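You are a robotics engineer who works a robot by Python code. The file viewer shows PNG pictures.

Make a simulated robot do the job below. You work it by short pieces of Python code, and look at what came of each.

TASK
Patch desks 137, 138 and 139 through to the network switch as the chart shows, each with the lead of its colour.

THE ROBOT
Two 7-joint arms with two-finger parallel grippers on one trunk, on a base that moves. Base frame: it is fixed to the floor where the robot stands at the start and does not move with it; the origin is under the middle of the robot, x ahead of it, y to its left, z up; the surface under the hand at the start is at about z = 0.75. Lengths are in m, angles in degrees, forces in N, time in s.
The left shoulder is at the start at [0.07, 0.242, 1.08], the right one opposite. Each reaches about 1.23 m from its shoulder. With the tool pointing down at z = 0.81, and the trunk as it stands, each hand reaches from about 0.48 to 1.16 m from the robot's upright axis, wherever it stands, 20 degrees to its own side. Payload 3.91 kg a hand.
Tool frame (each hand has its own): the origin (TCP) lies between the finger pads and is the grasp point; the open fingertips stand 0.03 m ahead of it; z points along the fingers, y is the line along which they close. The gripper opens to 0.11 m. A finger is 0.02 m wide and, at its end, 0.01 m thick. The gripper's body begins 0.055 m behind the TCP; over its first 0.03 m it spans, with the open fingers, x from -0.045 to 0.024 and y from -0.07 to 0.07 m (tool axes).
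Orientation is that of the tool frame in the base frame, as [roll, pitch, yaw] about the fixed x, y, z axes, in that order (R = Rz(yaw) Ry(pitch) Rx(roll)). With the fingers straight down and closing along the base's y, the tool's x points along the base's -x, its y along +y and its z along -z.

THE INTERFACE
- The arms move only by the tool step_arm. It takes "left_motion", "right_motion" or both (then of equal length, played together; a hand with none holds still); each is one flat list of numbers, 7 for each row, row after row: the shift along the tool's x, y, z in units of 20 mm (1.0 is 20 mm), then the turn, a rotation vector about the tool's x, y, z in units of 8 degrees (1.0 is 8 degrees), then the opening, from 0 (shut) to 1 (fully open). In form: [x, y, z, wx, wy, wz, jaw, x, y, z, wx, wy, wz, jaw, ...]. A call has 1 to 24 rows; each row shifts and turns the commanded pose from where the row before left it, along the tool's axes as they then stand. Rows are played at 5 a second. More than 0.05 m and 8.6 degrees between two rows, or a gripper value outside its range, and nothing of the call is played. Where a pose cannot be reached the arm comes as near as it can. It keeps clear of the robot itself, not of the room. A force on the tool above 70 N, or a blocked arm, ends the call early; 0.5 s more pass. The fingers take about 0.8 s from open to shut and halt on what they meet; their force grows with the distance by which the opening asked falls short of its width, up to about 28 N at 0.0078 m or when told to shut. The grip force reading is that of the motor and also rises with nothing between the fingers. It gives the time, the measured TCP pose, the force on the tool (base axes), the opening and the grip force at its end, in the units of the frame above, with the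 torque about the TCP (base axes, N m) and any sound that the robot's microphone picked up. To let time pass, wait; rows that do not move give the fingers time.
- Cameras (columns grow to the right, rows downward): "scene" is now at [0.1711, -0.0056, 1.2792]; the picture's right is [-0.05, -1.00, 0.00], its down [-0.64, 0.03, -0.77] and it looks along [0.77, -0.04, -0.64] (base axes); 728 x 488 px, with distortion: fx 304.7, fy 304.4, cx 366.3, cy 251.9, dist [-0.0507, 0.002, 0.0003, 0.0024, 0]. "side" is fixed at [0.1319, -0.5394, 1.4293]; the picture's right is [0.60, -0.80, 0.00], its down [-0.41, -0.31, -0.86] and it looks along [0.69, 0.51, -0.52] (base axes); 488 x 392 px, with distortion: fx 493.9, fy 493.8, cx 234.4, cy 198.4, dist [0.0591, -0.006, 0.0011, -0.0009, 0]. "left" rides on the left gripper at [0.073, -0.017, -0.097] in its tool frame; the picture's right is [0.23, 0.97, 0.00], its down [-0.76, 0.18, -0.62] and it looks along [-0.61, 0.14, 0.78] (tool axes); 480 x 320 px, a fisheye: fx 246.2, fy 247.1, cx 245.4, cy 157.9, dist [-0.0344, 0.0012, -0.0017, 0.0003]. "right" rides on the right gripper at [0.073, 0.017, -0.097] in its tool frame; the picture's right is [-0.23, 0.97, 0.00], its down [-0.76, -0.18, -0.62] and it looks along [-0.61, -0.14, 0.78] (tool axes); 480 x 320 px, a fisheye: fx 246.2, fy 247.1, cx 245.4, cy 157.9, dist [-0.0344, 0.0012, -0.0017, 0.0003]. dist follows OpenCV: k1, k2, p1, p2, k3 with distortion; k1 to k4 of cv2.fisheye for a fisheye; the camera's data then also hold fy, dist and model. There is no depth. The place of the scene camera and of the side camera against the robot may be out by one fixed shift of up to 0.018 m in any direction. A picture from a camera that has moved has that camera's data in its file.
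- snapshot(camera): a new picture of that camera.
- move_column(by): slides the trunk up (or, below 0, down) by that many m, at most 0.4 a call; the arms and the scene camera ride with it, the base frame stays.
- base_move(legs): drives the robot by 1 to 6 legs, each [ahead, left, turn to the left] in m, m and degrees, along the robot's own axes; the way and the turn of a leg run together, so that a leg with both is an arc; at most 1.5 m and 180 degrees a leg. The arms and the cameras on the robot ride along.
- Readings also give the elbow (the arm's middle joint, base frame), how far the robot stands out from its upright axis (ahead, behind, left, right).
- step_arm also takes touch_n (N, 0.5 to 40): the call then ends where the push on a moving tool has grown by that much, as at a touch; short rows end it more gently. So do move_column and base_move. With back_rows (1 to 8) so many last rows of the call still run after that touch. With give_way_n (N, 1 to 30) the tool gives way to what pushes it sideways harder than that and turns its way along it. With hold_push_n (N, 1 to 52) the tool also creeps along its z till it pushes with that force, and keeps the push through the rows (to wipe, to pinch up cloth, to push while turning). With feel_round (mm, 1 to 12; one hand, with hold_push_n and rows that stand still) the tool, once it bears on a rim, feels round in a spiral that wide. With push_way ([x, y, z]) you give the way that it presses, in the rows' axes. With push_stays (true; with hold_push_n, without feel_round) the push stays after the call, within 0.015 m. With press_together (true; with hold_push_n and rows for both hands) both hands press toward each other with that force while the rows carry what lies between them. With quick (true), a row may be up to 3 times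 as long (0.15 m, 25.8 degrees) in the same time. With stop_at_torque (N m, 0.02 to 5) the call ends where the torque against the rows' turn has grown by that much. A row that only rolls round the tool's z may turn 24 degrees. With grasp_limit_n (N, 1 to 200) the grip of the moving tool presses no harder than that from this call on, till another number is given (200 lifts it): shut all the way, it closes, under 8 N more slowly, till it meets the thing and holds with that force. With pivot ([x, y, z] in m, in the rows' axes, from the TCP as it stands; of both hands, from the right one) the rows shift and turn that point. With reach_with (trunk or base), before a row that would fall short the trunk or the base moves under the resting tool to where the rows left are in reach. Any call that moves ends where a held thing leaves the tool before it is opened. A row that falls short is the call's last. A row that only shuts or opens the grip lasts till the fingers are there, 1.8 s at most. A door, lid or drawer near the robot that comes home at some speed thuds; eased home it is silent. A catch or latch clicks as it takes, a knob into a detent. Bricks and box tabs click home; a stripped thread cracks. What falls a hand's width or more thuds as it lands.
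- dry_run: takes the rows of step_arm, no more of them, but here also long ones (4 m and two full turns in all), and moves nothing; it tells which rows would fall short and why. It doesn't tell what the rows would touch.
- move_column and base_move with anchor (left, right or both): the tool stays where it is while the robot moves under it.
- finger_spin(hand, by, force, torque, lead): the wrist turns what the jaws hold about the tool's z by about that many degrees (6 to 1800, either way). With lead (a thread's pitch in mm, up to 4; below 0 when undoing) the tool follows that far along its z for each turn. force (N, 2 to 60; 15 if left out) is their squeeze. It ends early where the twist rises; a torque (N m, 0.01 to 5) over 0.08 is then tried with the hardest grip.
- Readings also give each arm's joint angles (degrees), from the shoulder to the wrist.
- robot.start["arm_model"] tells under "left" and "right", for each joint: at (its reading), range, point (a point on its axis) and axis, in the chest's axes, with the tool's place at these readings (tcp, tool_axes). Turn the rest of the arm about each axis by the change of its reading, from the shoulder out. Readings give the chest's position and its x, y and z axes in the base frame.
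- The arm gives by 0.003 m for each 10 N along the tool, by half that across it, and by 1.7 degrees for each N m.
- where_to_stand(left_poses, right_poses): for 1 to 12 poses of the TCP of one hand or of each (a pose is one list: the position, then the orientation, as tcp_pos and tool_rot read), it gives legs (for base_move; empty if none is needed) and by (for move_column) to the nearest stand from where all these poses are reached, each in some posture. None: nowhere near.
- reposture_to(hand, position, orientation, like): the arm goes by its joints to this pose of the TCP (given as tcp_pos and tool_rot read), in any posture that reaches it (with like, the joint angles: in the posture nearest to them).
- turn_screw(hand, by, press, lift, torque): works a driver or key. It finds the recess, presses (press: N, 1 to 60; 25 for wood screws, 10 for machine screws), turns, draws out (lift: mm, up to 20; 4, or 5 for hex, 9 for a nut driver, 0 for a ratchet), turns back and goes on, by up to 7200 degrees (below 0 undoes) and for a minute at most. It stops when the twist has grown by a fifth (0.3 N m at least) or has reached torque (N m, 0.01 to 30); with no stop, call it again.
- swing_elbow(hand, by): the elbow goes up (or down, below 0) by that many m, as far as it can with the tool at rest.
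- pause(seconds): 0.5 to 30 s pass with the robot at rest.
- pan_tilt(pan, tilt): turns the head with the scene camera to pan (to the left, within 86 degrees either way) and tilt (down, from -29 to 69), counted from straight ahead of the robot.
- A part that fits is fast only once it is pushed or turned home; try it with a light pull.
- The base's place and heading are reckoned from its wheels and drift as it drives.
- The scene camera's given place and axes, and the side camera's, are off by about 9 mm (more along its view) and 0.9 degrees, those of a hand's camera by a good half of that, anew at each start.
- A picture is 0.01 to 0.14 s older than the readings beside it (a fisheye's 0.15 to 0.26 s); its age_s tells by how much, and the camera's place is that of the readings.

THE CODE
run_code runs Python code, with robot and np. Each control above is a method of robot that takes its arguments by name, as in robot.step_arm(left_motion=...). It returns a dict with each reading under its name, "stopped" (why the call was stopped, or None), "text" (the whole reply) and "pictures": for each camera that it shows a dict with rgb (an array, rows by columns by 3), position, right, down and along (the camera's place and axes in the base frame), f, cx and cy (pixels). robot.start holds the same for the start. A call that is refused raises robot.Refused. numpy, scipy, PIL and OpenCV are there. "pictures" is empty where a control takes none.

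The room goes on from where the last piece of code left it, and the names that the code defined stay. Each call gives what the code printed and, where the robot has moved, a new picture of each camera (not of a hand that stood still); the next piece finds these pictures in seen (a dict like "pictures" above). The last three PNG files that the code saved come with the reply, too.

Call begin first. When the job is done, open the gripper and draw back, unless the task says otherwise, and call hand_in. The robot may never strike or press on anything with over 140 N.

Request:
begin()

```text
The code runs in /workdir/runs/start0.
clock: 0.0
left_tcp_pos: [0.5954, 0.2369, 1.175]
left_tool_rot: [-179.9, -0.2, -180.0]
left_ft_force: [0.5, 0.4, 0.1]
left_ft_torque: [-0.01, 0.01, 0.02]
left_width: 0.11
left_gripper_force: 0.0
left_joint angles: [98.1, 52.7, -63.8, 119.3, -68.5, 115.2, -107.4]
left_elbow: [0.4179, 0.6529, 1.1468]
right_tcp_pos: [0.8119, -0.3615, 1.1901]
right_tool_rot: [-180.0, -0.1, -180.0]
right_ft_force: [0.7, 0.0, -0.3]
right_ft_torque: [0.03, 0.0, -0.02]
right_width: 0.1099
right_gripper_force: 0.0
right_joint angles: [101.6, 49.4, -73.2, 88.1, -82.9, 115.4, -138.6]
right_elbow: [0.4392, -0.6317, 1.1666]
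trunk travel left (down, up): [-0.525, 0.415]
robot x, y, heading: [0.0012, 0.0058, 0.2]
stands out: [0.878, 0.27, 0.744, 0.723]
chest position: [0.0106, 0.0, 1.0796]
chest axes: [[1.0, 0.0, -0.0094], [0.0, 1.0, 0.0003], [0.0094, -0.0003, 1.0]]
head pan, tilt: [-2.7, 39.4]
at 0 s; pictures: scene, right, left, side
```

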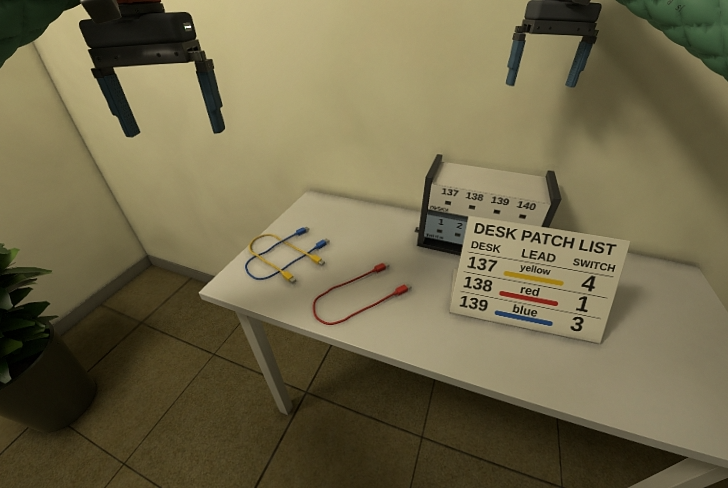

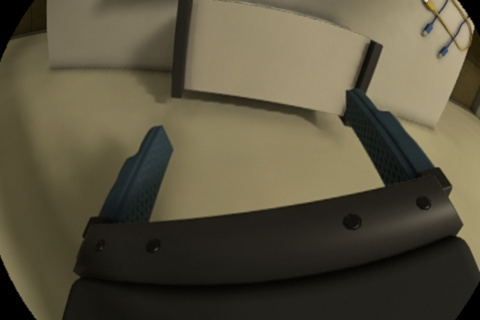

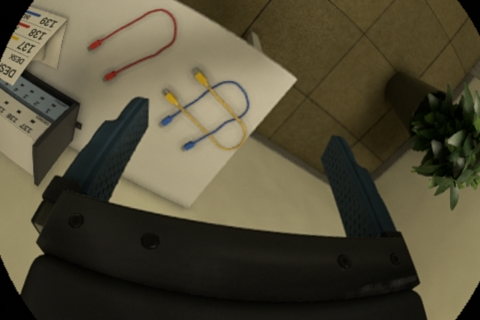

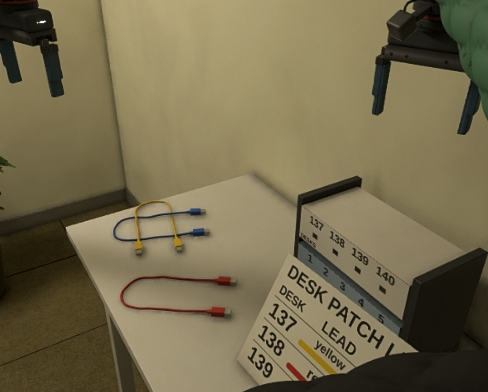

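```python
import cv2, json
from PIL import Image
from scipy.spatial.transform import Rotation as Rot
print(robot.start.keys())
for k,v in robot.start['pictures'].items():
    print(k,{a:(b if a!='rgb' else b.shape) for a,b in v.items()})
print(robot.start['arm_model'])
print(robot.start['text'])
def crop(p,x0,y0,x1,y1,s,name):
    im=Image.fromarray(p['rgb']).crop((x0,y0,x1,y1)).resize((int((x1-x0)*s),int((y1-y0)*s)),Image.BICUBIC)
    im.save(name)
P=robot.start['pictures']
crop(P['scene'],400,140,650,360,4,'a.png')
crop(P['scene'],190,180,430,340,4,'b.png')
crop(P['side'],60,160,488,392,2.5,'c.png')
```

```text
dict_keys(['stopped', 'text', 'clock', 'left_tcp_pos', 'left_tool_rot', 'left_ft_force', 'left_ft_torque', 'left_width', 'left_gripper_force', 'left_joint angles', 'left_elbow', 'right_tcp_pos', 'right_tool_rot', 'right_ft_force', 'right_ft_torque', 'right_width', 'right_gripper_force', 'right_joint angles', 'right_elbow', 'trunk travel left (down, up)', 'robot x, y, heading', 'stands out', 'chest position', 'chest axes', 'head pan, tilt', 'pictures', 'arm_model'])
scene {'position': array([ 0.1711, -0.0056,  1.2792]), 'right': array([-4.790e-02, -9.989e-01,  2.000e-04]), 'down': array([-0.6412,  0.0306, -0.7668]), 'along': array([ 0.7659, -0.0368, -0.6419]), 'f': 304.7, 'cx': 366.3, 'cy': 251.9, 'fy': 304.4, 'dist': array([-0.0507,  0.002 ,  0.0003,  0.0024,  0.    ]), 'model': 'radial', 'age_s': 0.092, 'rgb': (488, 728, 3)}
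right {'position': array([ 0.7359, -0.3454,  1.2859]), 'right': array([2.286e-01, 9.735e-01, 3.000e-04]), 'down': array([ 0.7624, -0.1792,  0.6219]), 'along': array([ 0.6055, -0.1419, -0.7831]), 'f': 246.2, 'cx': 245.4, 'cy': 157.9, 'fy': 247.1, 'dist': array([-0.0344,  0.0012, -0.0017,  0.0003]), 'model': 'fisheye', 'age_s': 0.203, 'rgb': (320, 480, 3)}
left {'position': array([0.5239, 0.22  , 1.274 ]), 'right': array([-2.283e-01,  9.736e-01, -6.000e-04]), 'down': array([0.7626, 0.1792, 0.6216]), 'along': array([ 0.6052,  0.1415, -0.7833]), 'f': 246.2, 'cx': 245.4, 'cy': 157.9, 'fy': 247.1, 'dist': array([-0.0344,  0.0012, -0.0017,  0.0003]), 'model': 'fisheye', 'age_s': 0.245, 'rgb': (320, 480, 3)}
side {'position': array([ 0.1319, -0.5394,  1.4293]), 'right': array([ 0.5989, -0.8008,  0.    ]), 'down': array([-0.4141, -0.3096, -0.856 ]), 'along': array([ 0.6855,  0.5126, -0.517 ]), 'f': 493.9, 'cx': 234.4, 'cy': 198.4, 'fy': 493.8, 'dist': array([ 0.0591, -0.006 ,  0.0011, -0.0009,  0.    ]), 'model': 'radial', 'age_s': 0.116, 'rgb': (392, 488, 3)}
{'left': {'at': [98.14, 52.69, -63.77, 119.28, -68.53, 115.2, -107.42], 'range': [[-66.0, 170.0], [-23.0, 147.0], [-147.0, 147.0], [2.0, 144.0], [-164.0, 164.0], [-115.0, 115.0], [-172.0, 172.0]], 'point': [[0.0599, 0.1562, 0.0013], [0.0599, 0.2428, 0.0012], [0.1571, 0.3719, 0.016], [0.4076, 0.6528, 0.0708], [0.4807, 0.5308, 0.1524], [0.5704, 0.2378, 0.2985], [0.5713, 0.2378, 0.2435]], 'axis': [[0.0, -1.0, 0.0003], [-0.1508, 0.0003, 0.9886], [-0.5991, -0.7954, -0.0912], [0.4829, -0.2682, -0.8336], [-0.264, 0.8631, -0.4305], [0.9538, 0.3001, 0.0168], [-0.0177, 0.0001, 0.9998]], 'slides': [False, False, False, False, False, False, False], 'tcp': [0.5737, 0.2378, 0.1086], 'tool_axes': [[-0.9998, -0.0008, -0.0177], [-0.0008, 1.0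, -0.0001], [0.0177, -0.0001, -0.9998]]}, 'right': {'at': [101.62, 49.43, -73.16, 88.15, -82.92, 115.39, -138.6], 'range': [[-66.0, 170.0], [-23.0, 147.0], [-147.0, 147.0], [2.0, 144.0], [-164.0, 164.0], [-115.0, 115.0], [-172.0, 172.0]], 'point': [[0.0599, -0.1556, 0.0014], [0.0599, -0.2422, 0.0014], [0.163, -0.3654, 0.0236], [0.4278, -0.6298, 0.0917], [0.5577, -0.5633, 0.1666], [0.7851, -0.3604, 0.316], [0.7861, -0.3604, 0.2611]], 'axis': [[0.0, -1.0, 0.0003], [0.2105, -0.0003, -0.9776], [0.6358, -0.7596, 0.1371], [-0.4166, -0.1881, 0.8894], [0.67, 0.5978, 0.4402], [-0.6611, 0.7502, -0.0124], [0.0178, -0.0009, -0.9998]], 'slides': [False, False, False, False, False, False, False], 'tcp': [0.7885, -0.3605, 0.1261], 'tool_axes': [[-0.9998, 0.0, -0.0178], [0.0, 1.0, -0.0009], [0.0178, -0.0009, -0.9998]]}}
clock: 0.0
left_tcp_pos: [0.5954, 0.2369, 1.175]
left_tool_rot: [-179.9, -0.2, -180.0]
left_ft_force: [0.5, 0.4, 0.1]
left_ft_torque: [-0.01, 0.01, 0.02]
left_width: 0.11
left_gripper_force: 0.0
left_joint angles: [98.1, 52.7, -63.8, 119.3, -68.5, 115.2, -107.4]
left_elbow: [0.4179, 0.6529, 1.1468]
right_tcp_pos: [0.8119, -0.3615, 1.1901]
right_tool_rot: [-180.0, -0.1, -180.0]
right_ft_force: [0.7, 0.0, -0.3]
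right_ft_torque: [0.03, 0.0, -0.02]
right_width: 0.1099
right_gripper_force: 0.0
right_joint angles: [101.6, 49.4, -73.2, 88.1, -82.9, 115.4, -138.6]
right_elbow: [0.4392, -0.6317, 1.1666]
trunk travel left (down, up): [-0.525, 0.415]
robot x, y, heading: [0.0012, 0.0058, 0.2]
stands out: [0.878, 0.27, 0.744, 0.723]
chest position: [0.0106, 0.0, 1.0796]
chest axes: [[1.0, 0.0, -0.0094], [0.0, 1.0, 0.0003], [0.0094, -0.0003, 1.0]]
head pan, tilt: [-2.7, 39.4]
at 0 s; pictures: a.png, b.png, c.png
```

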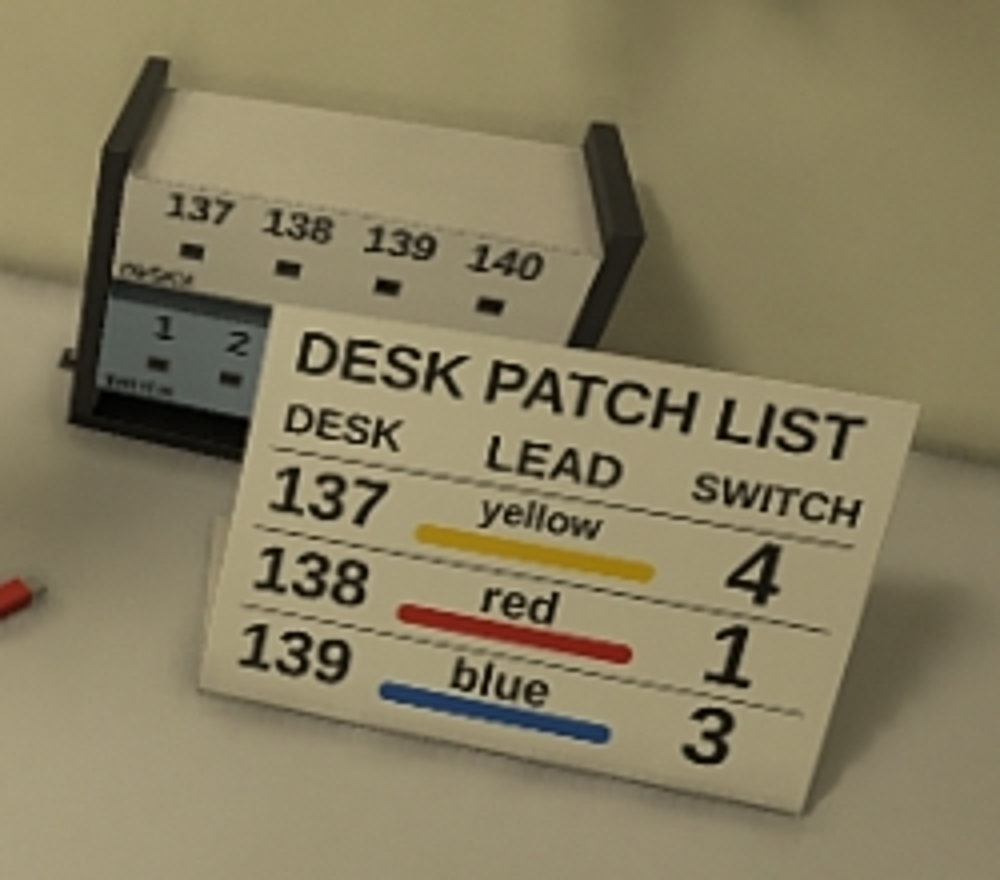

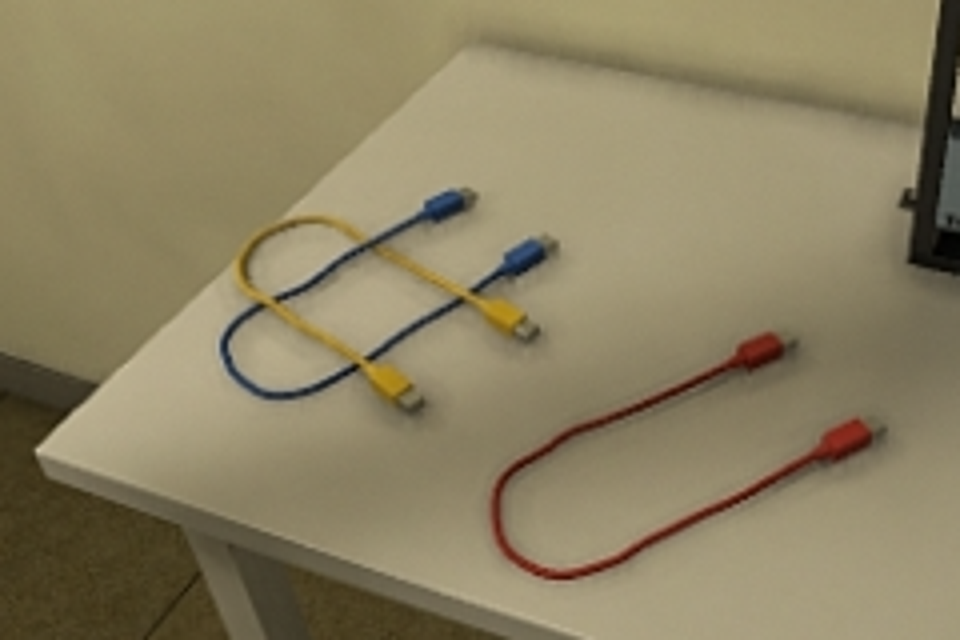

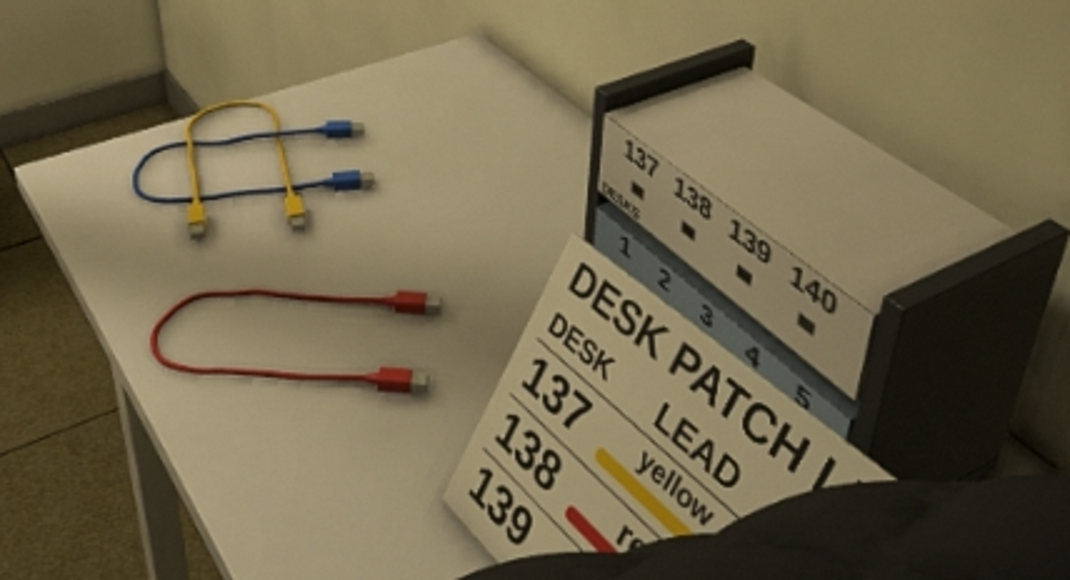

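```python
np.set_printoptions(precision=4,suppress=True,linewidth=150)
def camR(p): return np.array([p['right'],p['down'],p['along']],float)  # rows
def Kof(p): return np.array([[p['f'],0,p['cx']],[0,p.get('fy',p['f']),p['cy']],[0,0,1.]])
def ray(p,u,v):
    pt=np.array([[[u,v]]],float)
    if p.get('model')=='fisheye':
        n=cv2.fisheye.undistortPoints(pt,Kof(p),np.array(p['dist'],float))[0,0]
    else:
        n=cv2.undistortPointsIter(pt,Kof(p),np.array(p['dist'],float),None,None,(3,50,1e-9))[0,0]
    d=camR(p).T@np.array([n[0],n[1],1.]); return np.array(p['position'],float),d/np.linalg.norm(d)
def proj(p,X):
    X=np.atleast_2d(np.array(X,float)); c=(X-p['position'])@camR(p).T
    if p.get('model')=='fisheye':
        uv=cv2.fisheye.projectPoints(c.reshape(-1,1,3),np.zeros(3),np.zeros(3),Kof(p),np.array(p['dist'],float))[0]
    else:
        uv=cv2.projectPoints(c.reshape(-1,1,3),np.zeros(3),np.zeros(3),Kof(p),np.array(p['dist'],float))[0]
    return uv.reshape(-1,2)
def onz(p,u,v,z):
    o,d=ray(p,u,v); return o+d*(z-o[2])/d[2]
def tri(obs):
    A=np.zeros((3,3));b=np.zeros(3);rs=[]
    for p,u,v in obs:
        o,d=ray(p,u,v);M=np.eye(3)-np.outer(d,d);A+=M;b+=M@o;rs.append((o,M))
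    X=np.linalg.solve(A,b)
    return X,np.array([np.linalg.norm(M@(X-o)) for o,M in rs])
S=P['scene'];D=P['side'];L=P['left']
def a(x,y): return (S,400+x/4,140+y/4)
def b(x,y): return (S,190+x/4,180+y/4)
def c(x,y): return (D,60+x/2.5,160+y/2.5)
pts={'137':[a(192,251),c(637,190)],'138':[a(288,268),c(688,231)],'139':[a(388,287),c(743,274)],'140':[a(490,305),c(806,323)],
'chartTL':[a(273,305),c(571,233)],'chartBL':[a(198,688),c(443,498)],
'tableFL':[b(36,450),c(15,168)],'tableBL':[b(465,45),c(475,35)],
'red1':[b(762,351),c(410,302),(L,110,76)],'red2':[b(847,438),c(395,378),(L,95,45)],
'blue1':[b(445,205),c(340,128),(L,188,145)],'blue2':[b(524,257),c(346,180),(L,166,120)],
'yel1':[b(503,315),c(295,206),(L,172,99)],'yel2':[b(390,382),c(197,213),(L,201,78)],
'rackTLfront':[a(105,150),c(597,88)],'rackTRfront':[a(640,235),c(900,305)],'rackTRback':[a(615,125),c(1066,230)],
'n1':[a(163,328),c(625,247)],'n2':[a(238,343),c(664,280)]}
for k,v in pts.items(): print(k,*tri(v))
print('chartBR',onz(*a(803,815),0.75),'BL',onz(*a(198,688),0.75))
print('rackBL',onz(*a(70,420),0.75))
for u,v in [(200,292),(308,189),(700,263),(727,457)]: print(onz(S,u,v,0.75))
```

```text
137 [ 0.7863 -0.2262  0.9147] [0.0061 0.0061]
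138 [ 0.7646 -0.2768  0.9151] [0.0061 0.0061]
139 [ 0.7413 -0.3265  0.9168] [0.007 0.007]
140 [ 0.7205 -0.3766  0.9173] [0.0071 0.0071]
chartTL [ 0.6796 -0.2347  0.9463] [0.0059 0.0059]
chartBL [ 0.5843 -0.2028  0.7681] [0.0082 0.0082]
tableFL [0.6736 0.3684 0.754 ] [0.0043 0.0043]
tableBL [1.1422 0.1618 0.7609] [0.0058 0.0058]
red1 [ 0.7427 -0.0623  0.7589] [0.0118 0.007  0.0081]
red2 [ 0.6655 -0.1068  0.7596] [0.0117 0.007  0.0077]
blue1 [0.9076 0.1562 0.7595] [0.0098 0.0058 0.0052]
blue2 [0.8435 0.0935 0.759 ] [0.0095 0.0057 0.0058]
yel1 [0.7841 0.104  0.7581] [0.01   0.0064 0.0054]
yel2 [0.7206 0.1662 0.7604] [0.0082 0.0058 0.0037]
rackTLfront [ 0.8142 -0.1736  0.9667] [0.0061 0.0061]
rackTRfront [ 0.6997 -0.4297  0.9732] [0.0074 0.0074]
rackTRback [ 0.8243 -0.484   0.9746] [0.0067 0.0067]
n1 [ 0.7907 -0.2188  0.8575] [0.0064 0.0064]
n2 [ 0.7718 -0.2604  0.8588] [0.0069 0.0069]
chartBR [ 0.4886 -0.498   0.75  ] BL [ 0.5882 -0.2085  0.75  ]
rackBL [ 0.8257 -0.1797  0.75  ]
[0.673  0.3666 0.75  ]
[1.167  0.1579 0.75  ]
[ 0.7119 -0.9479  0.75  ]
[ 0.2692 -0.5805  0.75  ]
at 0 s; pictures: none, as the robot has not moved
```

```python
ST={'r':robot.start}
JAW={'left':1.0,'right':1.0}
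def upd(r):
    ST['r']=r; return r
def pose(h):
    r=ST['r']; return np.array(r[h+'_tcp_pos'],float),Rot.from_euler('xyz',r[h+'_tool_rot'],degrees=True).as_matrix()
def eul(R): return Rot.from_matrix(R).as_euler('xyz',degrees=True)
def mkrows(p0,R0,way,jaw,step=0.03,rstep=6.0,nmin=1):
    rows=[];p,R=p0.copy(),R0.copy()
    for p1,R1 in way:
        p1=np.array(p1,float)
        rv=Rot.from_matrix(R.T@R1).as_rotvec()
        n=max(nmin,int(np.ceil(np.linalg.norm(p1-p)/step-1e-6)),int(np.ceil(np.degrees(np.linalg.norm(rv))/rstep-1e-6)))
        dp=(p1-p)/n;dR=Rot.from_rotvec(rv/n).as_matrix()
        for i in range(n):
            rows.append(list(R.T@dp/0.02)+list(np.degrees(rv/n)/8)+[jaw])
            R=R@dR;p=p+dp
    return rows
def flat(rows): return [float(x) for r in rows for x in r]
def rep(h,r=None):
    r=r or ST['r']
    print(h,'t',r['clock'],'p',r[h+'_tcp_pos'],'rot',r[h+'_tool_rot'],'F',r[h+'_ft_force'],'T',r[h+'_ft_torque'],'w',r[h+'_width'],'gf',r[h+'_gripper_force'],'stop',r['stopped'])
def go(h,p=None,R=None,jaw=None,step=0.03,rstep=6.0,way=None,quiet=False,nmin=1,**kw):
    p0,R0=pose(h)
    if jaw is not None: JAW[h]=jaw
    if way is None: way=[(p0 if p is None else p,R0 if R is None else R)]
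    rows=mkrows(p0,R0,way,JAW[h],step,rstep,nmin)
    for i in range(0,len(rows),24):
        r=upd(robot.step_arm(**{h+'_motion':flat(rows[i:i+24])},**kw))
        if r['stopped']: break
    if not quiet:
        rep(h)
        pe,Re=pose(h);print('  err mm',(pe-np.array(way[-1][0]))*1000,'deg',np.degrees(Rot.from_matrix(Re@way[-1][1].T).as_rotvec()))
    return r
def dry(h,p,R):
    p0,R0=pose(h);rows=mkrows(p0,R0,[(p,R)],JAW[h],0.05,8.0)
    if len(rows)>24: rows=mkrows(p0,R0,[(p,R)],JAW[h],9,900,24)
    return robot.dry_run(**{h+'_motion':flat(rows)})['text']
def toolR(yaw,tilt,flip=False):
    # fingers lean toward heading yaw by tilt from straight down
    R0=np.diag([-1.,1,-1])
    R=Rot.from_euler('z',yaw,degrees=True).as_matrix()@Rot.from_euler('y',-tilt,degrees=True).as_matrix()@R0
    return R@np.diag([-1.,-1,1]) if flip else R
print(toolR(0,45))
r=go('right',[0.62,-0.36,1.19],toolR(0,0))
r=upd(robot.base_move(legs=[[0,0,-23.3]]))
print(r['text'])
```

```text
[[-0.7071  0.      0.7071]
 [ 0.      1.      0.    ]
 [-0.7071  0.     -0.7071]]
right t 2.7 p [0.6169, -0.3597, 1.1922] rot [-180.0, -0.1, -180.0] F [0.1, 0.0, -0.8] T [-0.04, 0.01, 0.02] w 0.1099 gf 0.0 stop None
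  err mm [-3.1  0.3  2.2] deg [-0.   0.1  0. ]
clock: 4.3
left_tcp_pos: [0.6416, -0.0145, 1.1765]
left_tool_rot: [180.0, -0.1, 156.9]
left_ft_force: [0.2, -0.2, -0.4]
left_ft_torque: [-0.04, 0.03, 0.01]
left_width: 0.11
left_gripper_force: 0.0
left_joint angles: [98.1, 52.6, -63.8, 119.0, -68.6, 115.3, -107.6]
left_elbow: [0.6414, 0.438, 1.142]
right_tcp_pos: [0.429, -0.5702, 1.1924]
right_tool_rot: [-180.0, -0.1, 157.0]
right_ft_force: [-0.4, 0.2, -0.1]
right_ft_torque: [0.01, 0.0, -0.02]
right_width: 0.1099
right_gripper_force: 0.0
right_joint angles: [117.3, 64.2, -86.9, 113.8, -67.2, 109.8, -126.1]
right_elbow: [0.0024, -0.7765, 1.2039]
trunk travel left (down, up): [-0.524, 0.416]
robot x, y, heading: [-0.0007, 0.0039, -22.8]
stands out: [0.683, 0.27, 0.744, 0.798]
chest position: [0.0074, -0.0032, 1.0792]
chest axes: [[0.9202, -0.3913, -0.0082], [0.3913, 0.9203, 0.0], [0.0075, -0.0032, 1.0]]
head pan, tilt: [-2.7, 39.4]
at 4 s; pictures: scene, right, left, side
```

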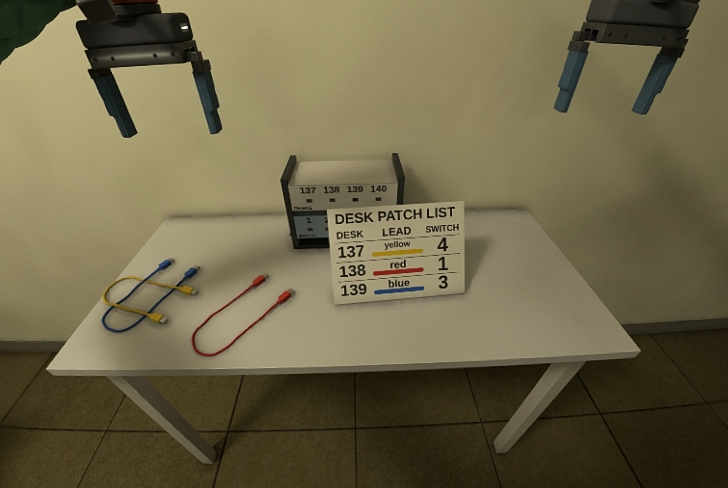

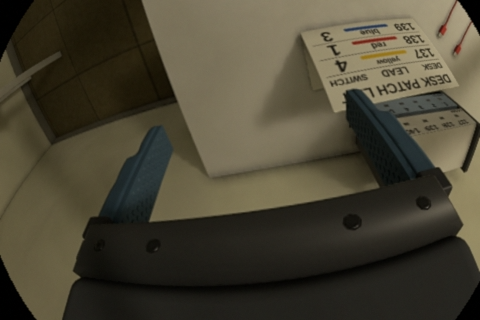

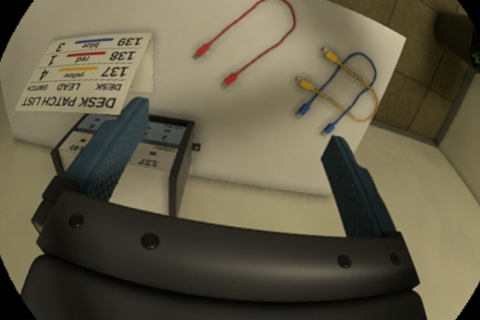

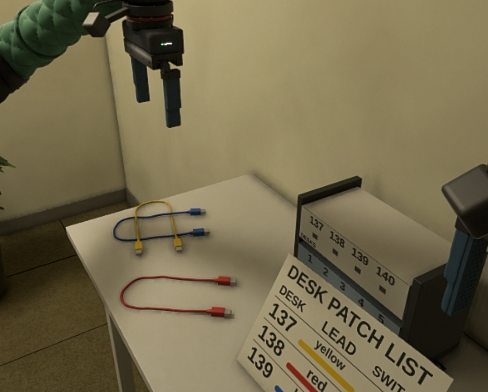

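```python
YAW=-23.3
RW=Rot.from_euler('z',YAW,degrees=True).as_matrix()
def W(n,t,z): return RW@np.array([n,t,z],float)
def toW(p): return RW.T@np.array(p,float)
def TR(yaw,tilt,flip=False): return toolR(YAW+yaw,tilt,flip)
PICS={'s0':P,'s1':dict(seen)}
print(dry('left',W(0.68,0.24,0.93),TR(-80,20)))
print(dry('left',W(0.68,0.24,0.93),TR(-60,20)))
print(dry('left',W(0.75,0.1,0.85),TR(0,45)))
print(dry('left',W(0.75,-0.06,0.85),TR(0,45)))
```

```text
left hand would fall short: row 8, 9, 10, 11 (row 8: joint 7 at its end (1 is at the shoulder); short by 0.009 m and 3.0 degrees; another posture of the arm reaches the last pose; with reach_with the robot looks for a place from which the rows are in reach)
left hand would fall short: row 8 (row 8: joint 7 at its end (1 is at the shoulder); short by 0.029 m and 7.0 degrees; another posture of the arm reaches the last pose; with reach_with the robot looks for a place from which the rows are in reach)
every row is in reach
every row is in reach
at 4 s; pictures: scene, side
```

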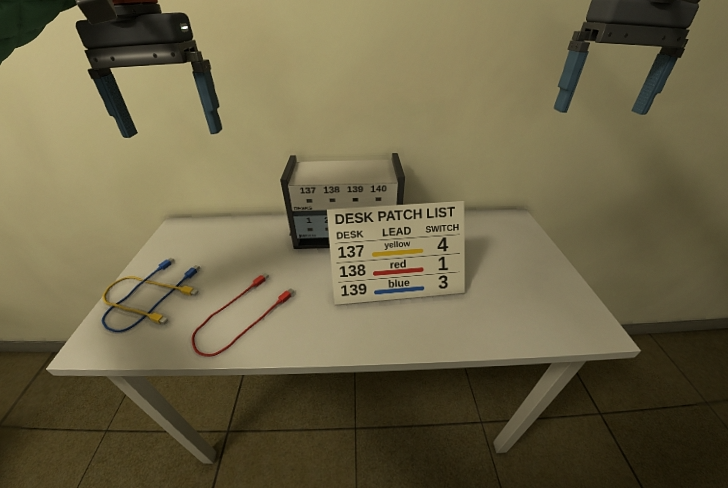

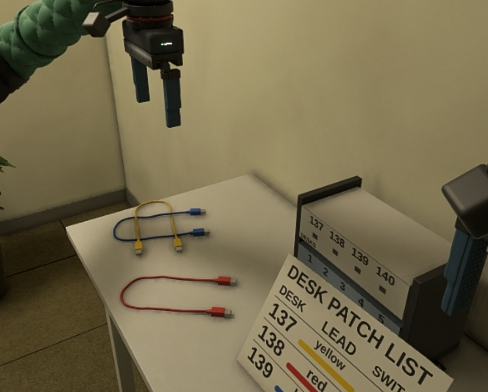

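```python
r=go('left',W(0.66,0.25,0.93),TR(-45,15))
print(r['left_joint angles'],r['left_elbow'],r['chest position'])
p=r['pictures']['left'];PICS['l1']=p
def big(p,name,s=2.5,rot=True):
    im=Image.fromarray(p['rgb'])
    if rot: im=im.rotate(180)
    im.resize((int(im.width*s),int(im.height*s)),Image.BICUBIC).save(name)
big(p,'a.png')
```

```text
left t 7.3 p [0.7041, -0.0303, 0.9294] rot [-179.9, 14.9, 112.1] F [0.4, 0.6, 0.1] T [0.02, 0.0, -0.03] w 0.11 gf 0.0 stop None
  err mm [-0.961   1.1484 -0.6   ] deg [0.0567 0.1269 0.3742]
[84.1, 62.0, -78.5, 124.6, -93.4, 82.3, -162.5] [0.6021, 0.5062, 1.0588] [0.0072, -0.0035, 1.0802]
Traceback (most recent call last):
  File "code5", line 4, in <module>
    p=r['pictures']['left'];PICS['l1']=p
      ~~~~~~~~~~~~~^^^^^^^^
KeyError: 'left'
at 7 s; pictures: scene, left, side
```

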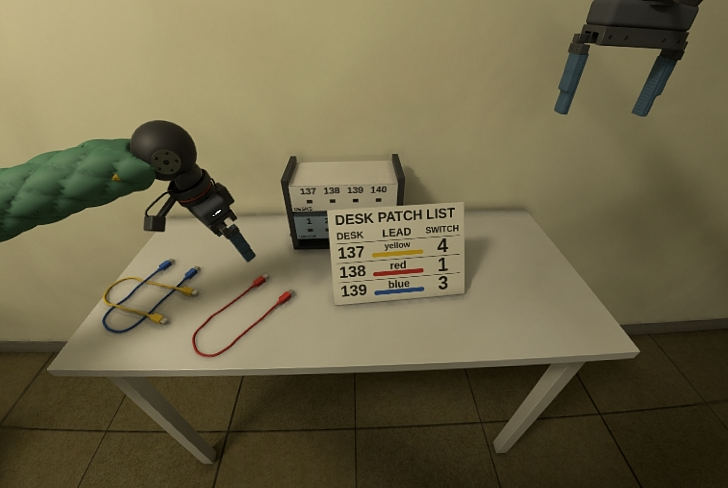

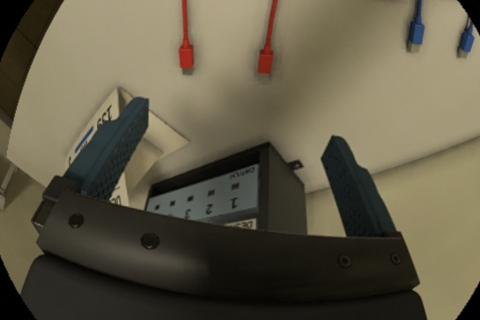

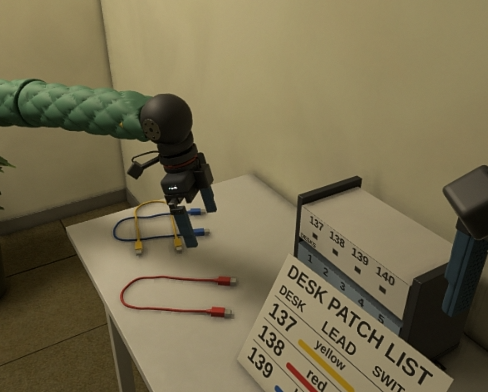

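```python
def big(p,name,s=2.5,rot=True):
    im=Image.fromarray(p['rgb'])
    if rot: im=im.rotate(180)
    im.resize((int(im.width*s),int(im.height*s)),Image.BICUBIC).save(name)
PICS['l1']=seen['left']
big(seen['left'],'a.png')
crop(seen['left'],160,20,300,100,7,'b.png')
s=robot.snapshot(camera='left');print(s.keys(),s['pictures'].keys())
```

```text
dict_keys(['stopped', 'text', 'taken', 'pictures']) dict_keys(['left'])
at 7 s; pictures: a.png, b.png
```

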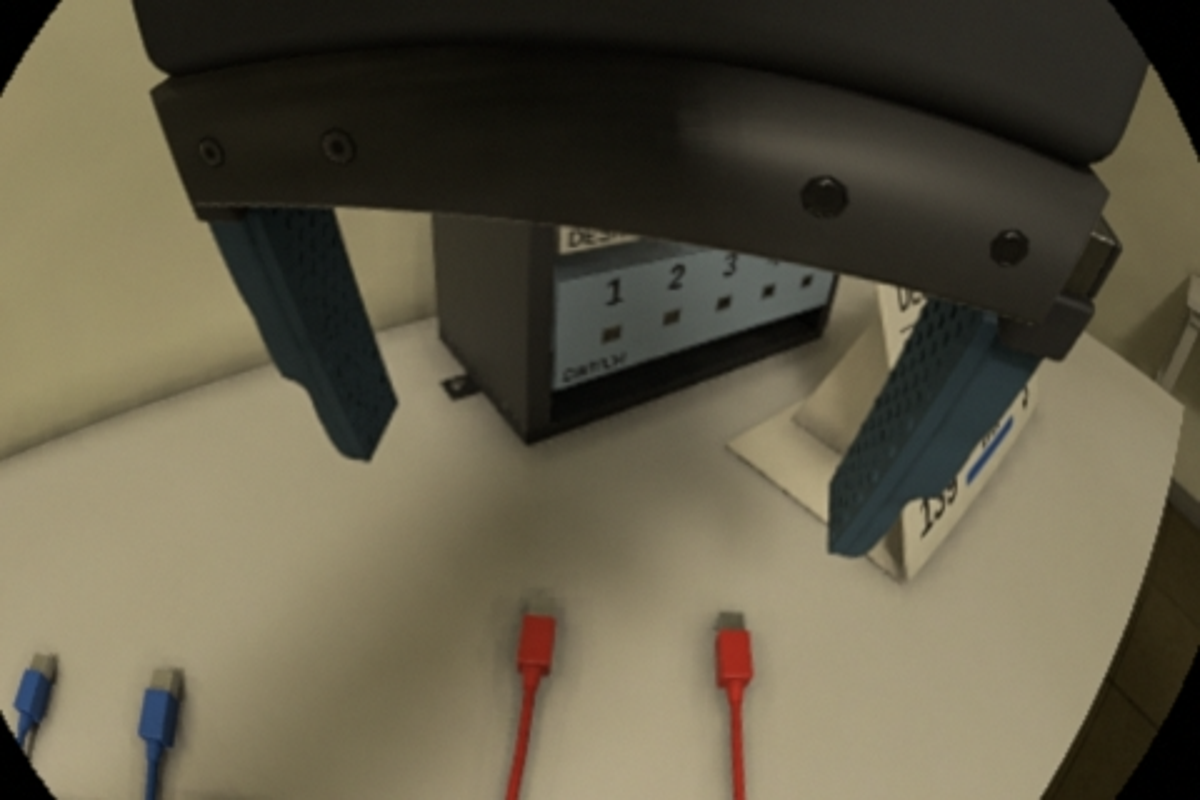

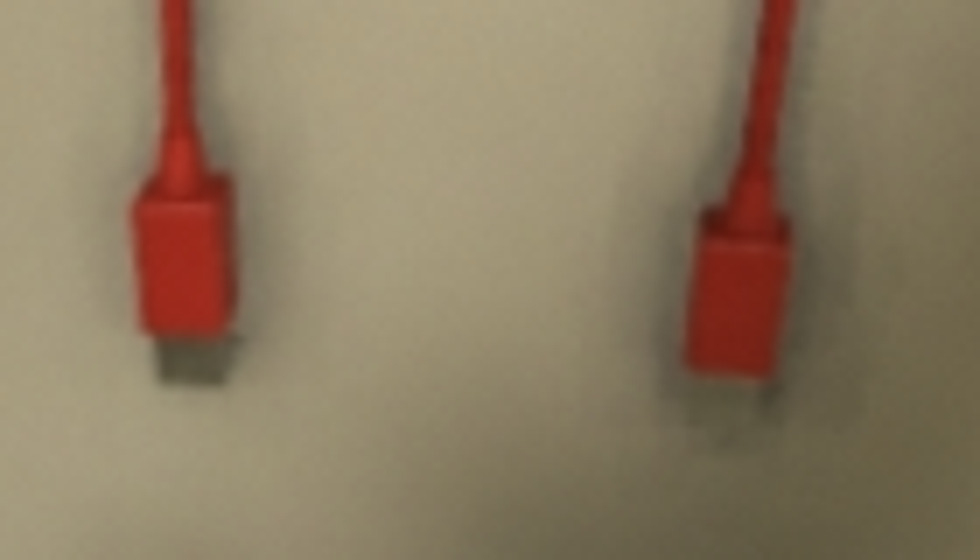

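```python
def snap(c): return robot.snapshot(camera=c)['pictures'][c]
print(dry('right',W(0.66,-0.46,0.98),TR(55,10)))
r=go('right',way=[(W(0.66,-0.46,1.1),TR(30,5)),(W(0.68,-0.46,0.98),TR(55,10))])
print(r['right_joint angles'])
PICS['r1']=snap('right');big(PICS['r1'],'a.png')
r=go('left',W(0.70,0.19,0.95),TR(-50,20))
PICS['l2']=snap('left');big(PICS['l2'],'b.png')
```

```text
right hand would fall short: row 5, 6, 7 (row 5: joint 7 at its end (1 is at the shoulder); short by 0.01 m and 2.0 degrees; another posture of the arm reaches the last pose; with reach_with the robot looks for a place from which the rows are in reach)
right t 9.9 p [0.4271, -0.6847, 1.0842] rot [179.9, 5.7, -170.2] F [-0.1, -0.1, -0.2] T [-0.02, -0.02, 0.02] w 0.1099 gf 0.0 stop None
  err mm [-15.4926   6.7563 104.2   ] deg [ -1.4395   4.0809 -21.876 ]
[91.6, 72.8, -68.1, 111.9, -81.4, 105.5, -172.1]
left t 11.0 p [0.7156, -0.1018, 0.9476] rot [179.9, 19.8, 106.5] F [-0.6, 0.5, 0.7] T [0.02, -0.01, 0.0] w 0.11 gf 0.1 stop None
  err mm [-2.4661  0.577  -2.4   ] deg [ 0.2185 -0.033  -0.166 ]
at 11 s; pictures: scene, right, left, side, a.png, b.png
```

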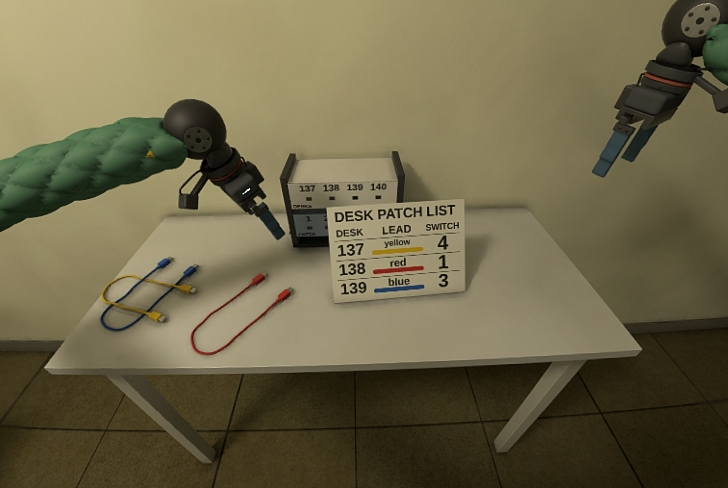

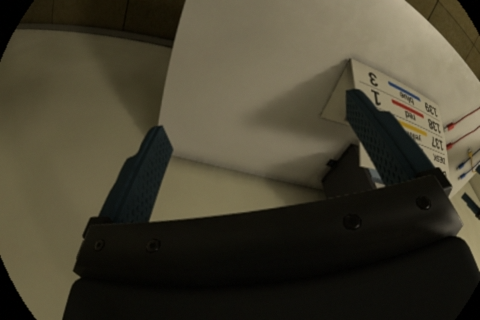

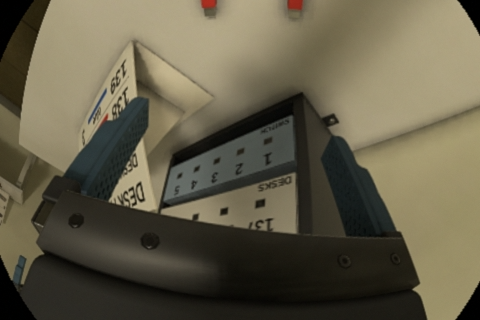

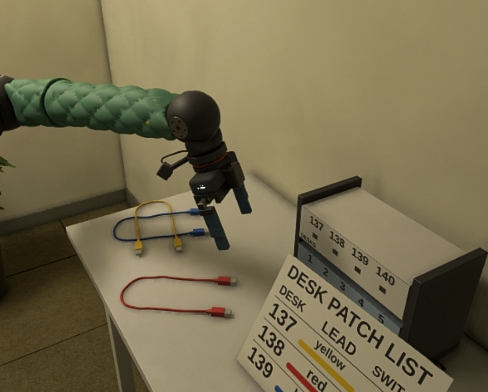

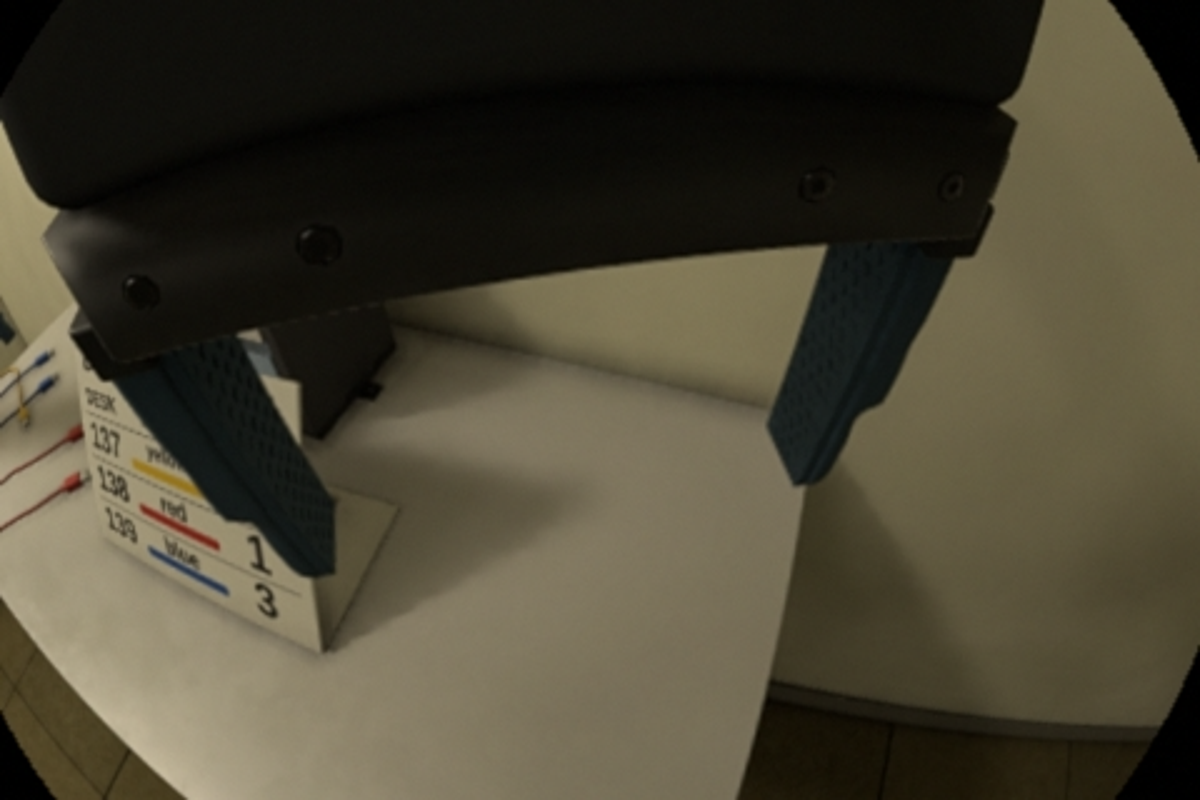

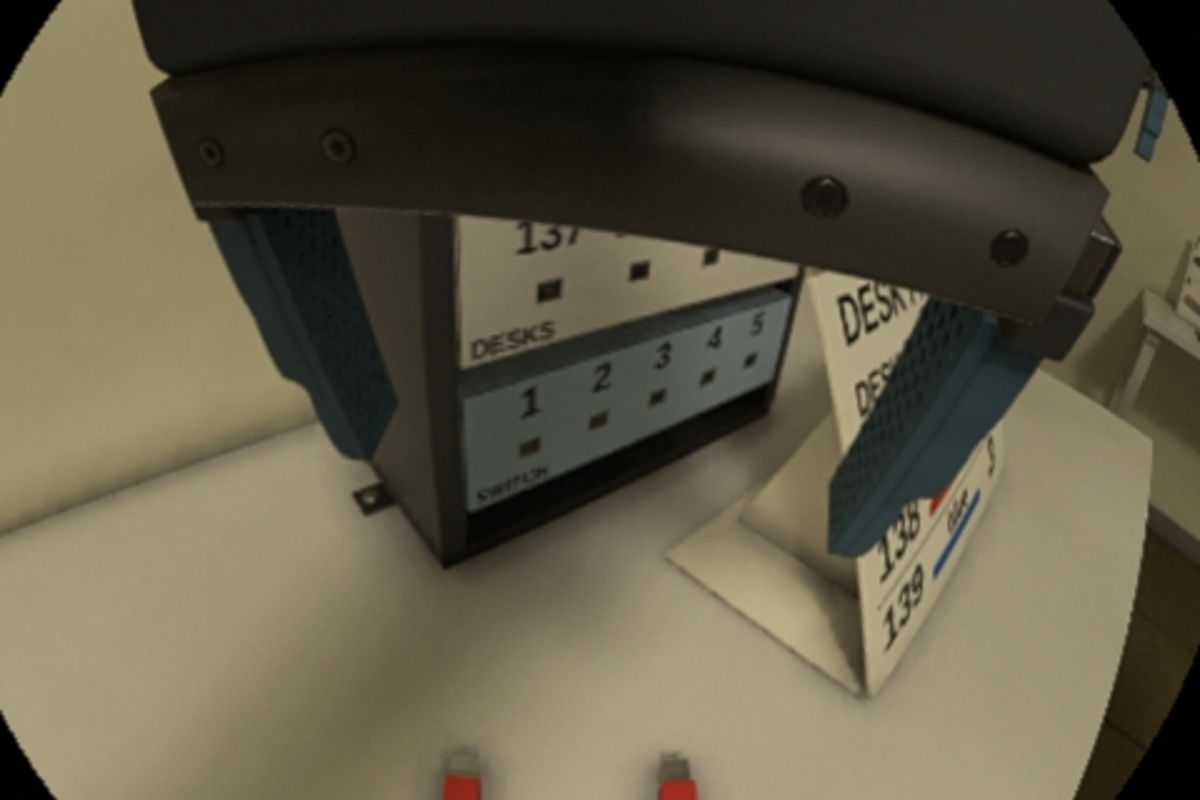

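```python
PICS['s2']=dict(seen)
def B(p,x,y,s=2.5): return (p,479.5-(x/s),319.5-(y/s))   # from the rotated, enlarged picture
l1,l2,r1=PICS['l1'],PICS['l2'],PICS['r1'];S2=seen['scene'];D2=seen['side']
crop(S2,270,140,490,320,5,'a.png')
def T_(obs): X,e=tri(obs); return toW(X),e*1000
print('baseBackL',T_([B(l1,727,445),B(l2,667,553)]),toW(onz(*B(l2,667,553),0.753)),toW(onz(*B(l1,727,445),0.753)))
print('BL',T_([B(l1,905,582),B(l2,869,697),(S2,334,303)]),toW(onz(*B(l2,869,697),0.752)))
print('TL',T_([B(l2,808,274),(S2,327,207.5),(D2,288.4,253.2)]))
print('BR',T_([B(r1,326,652),(S2,465,291.5)]),toW(onz(*B(r1,326,652),0.752)))
print('TR',T_([B(r1,299,383),(S2,464.5,199.5)]))
print('baseBackR',toW(onz(*B(r1,400,507),0.753)))
print('strut foot back',T_([B(l1,793,418),B(l2,738,518)]),toW(onz(*B(l2,738,518),0.754)))
for k,(u1,u2) in {'1':((612,333),(530,446)),'2':((671,317),(598,420)),'3':((724,302),(657,397)),'4':((768,291),(708,377)),'5':((806,281),(750,360))}.items():
    print(k,T_([B(l1,*u1),B(l2,*u2)]))
print('rack foot',toW(onz(*B(l2,445,568),0.75)),toW(onz(*B(l1,529,443),0.75)))
```

```text
baseBackL (array([0.7995, 0.0237, 0.7226]), array([1.2815, 1.2815])) [0.7799 0.0474 0.753 ] [0.7766 0.0549 0.753 ]
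BL (array([0.6277, 0.043 , 0.7539]), array([2.7996, 6.4796, 9.0326])) [0.6316 0.0344 0.752 ]
TL (array([0.7259, 0.0581, 0.9427]), array([6.423 , 8.7747, 4.4251]))
BR (array([ 0.6479, -0.2523,  0.7521]), array([6.8063, 6.8063])) [ 0.6534 -0.247   0.752 ]
TR (array([ 0.7505, -0.2451,  0.9381]), array([5.9223, 5.9223]))
baseBackR [ 0.7972 -0.2365  0.753 ]
strut foot back (array([ 0.7814, -0.0229,  0.7432]), array([1.0291, 1.0291])) [ 0.7744 -0.0126  0.754 ]
1 (array([0.8588, 0.0949, 0.8023]), array([0.833, 0.833]))
2 (array([0.8609, 0.0426, 0.8012]), array([1.2639, 1.2639]))
3 (array([ 0.8545, -0.0018,  0.8074]), array([1.2268, 1.2268]))
4 (array([ 0.8579, -0.0562,  0.8051]), array([1.967, 1.967]))
5 (array([ 0.8558, -0.1025,  0.8078]), array([2.1631, 2.1631]))
rack foot [0.8435 0.1622 0.75  ] [0.8416 0.1652 0.75  ]
at 11 s; pictures: a.png
```

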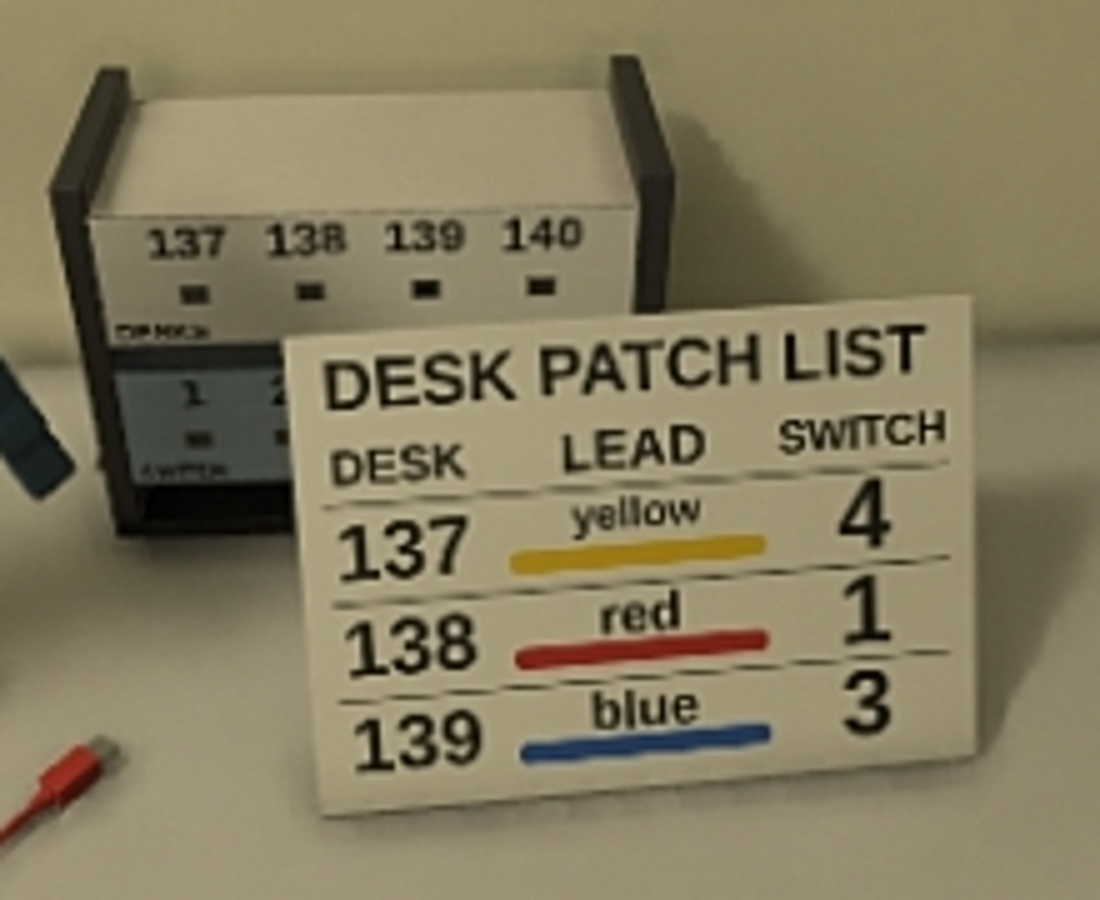

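```python
def onplane(ob,p0,nrm):
    o,d=ray(*ob);o=toW(o);d=toW(d);return o+d*((np.array(p0)-o)@nrm)/(d@np.array(nrm))
print('prop edge',onplane(B(l2,830,412),[0.7744,-0.0126,0.75],np.array([-0.078,1,0])),onplane(B(l1,878,322),[0.7744,-0.0126,0.75],np.array([-0.078,1,0])))
for u,v in [(641,351),(530,207),(46,370),(165,215)]: print(toW(onz(S2,u,v,0.75)))
def chartR(cy=4.5,lean=27):
    Rc=Rot.from_euler('z',cy,degrees=True).as_matrix()
    z=Rc@np.array([-np.sin(np.radians(lean)),0,-np.cos(np.radians(lean))]);x=Rc@np.array([0,1.,0]);y=np.cross(z,x)
    return RW@np.array([x,y,z]).T
Rc=chartR();top=W(0.738,-0.095,0.94)
print(dry('right',top-0.09*Rc[:,2],Rc))
print(dry('right',top,Rc))
print(dry('right',top+W(0.05,-0.3,0),Rc))
print(dry('right',top+W(-0.1,0,0.03),Rc))
```

```text
prop edge [ 0.7381 -0.0154  0.8554] [ 0.738  -0.0154  0.8505]
[ 0.4645 -0.5638  0.75  ]
[ 1.0038 -0.5821  0.75  ]
[0.4676 0.6038 0.75  ]
[1.0117 0.6131 0.75  ]
every row is in reach
every row is in reach
every row is in reach
every row is in reach
at 11 s; pictures: scene, side
```

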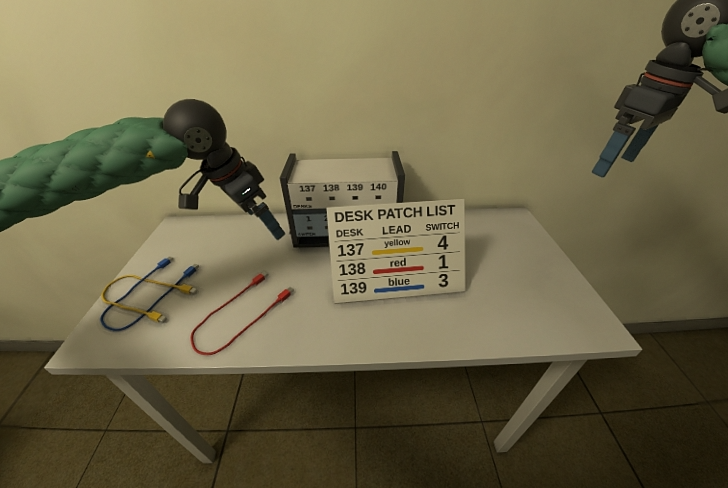

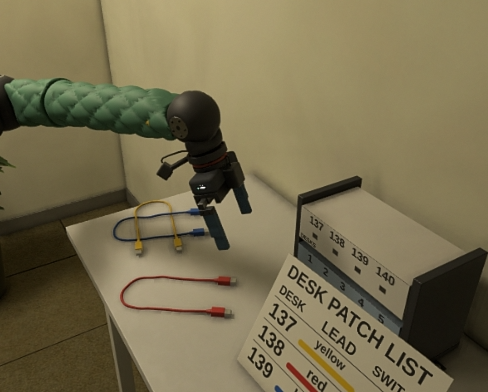

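```python
r=go('left',W(0.64,0.26,0.97),TR(-45,25))
r=go('right',way=[(W(0.68,-0.35,1.10),TR(-40,0)),(top-0.10*Rc[:,2],Rc)],jaw=0.5)
print(r['right_joint angles'],r['right_elbow'])
PICS['r2']=snap('right');big(PICS['r2'],'a.png')
```

```text
left t 12.2 p [0.692, -0.0103, 0.9706] rot [179.7, 25.3, 111.6] F [-0.5, -0.4, 0.5] T [0.0, 0.05, 0.0] w 0.11 gf 0.0 stop None
  err mm [1.3525 4.0531 0.6   ] deg [-0.1786 -0.3631  0.0275]
right t 18.0 p [0.6829, -0.3973, 1.0271] rot [-153.1, 0.2, 71.3] F [-0.9, -0.6, 0.0] T [0.0, 0.02, 0.0] w 0.055 gf 0.1 stop None
  err mm [-0.3136 -3.5045 -2.0007] deg [-0.2215 -0.0304  0.1002]
[106.1, 29.8, -100.3, 85.8, -55.1, 105.6, -37.0] [0.3091, -0.6516, 1.2016]
at 18 s; pictures: scene, right, left, side, a.png
```

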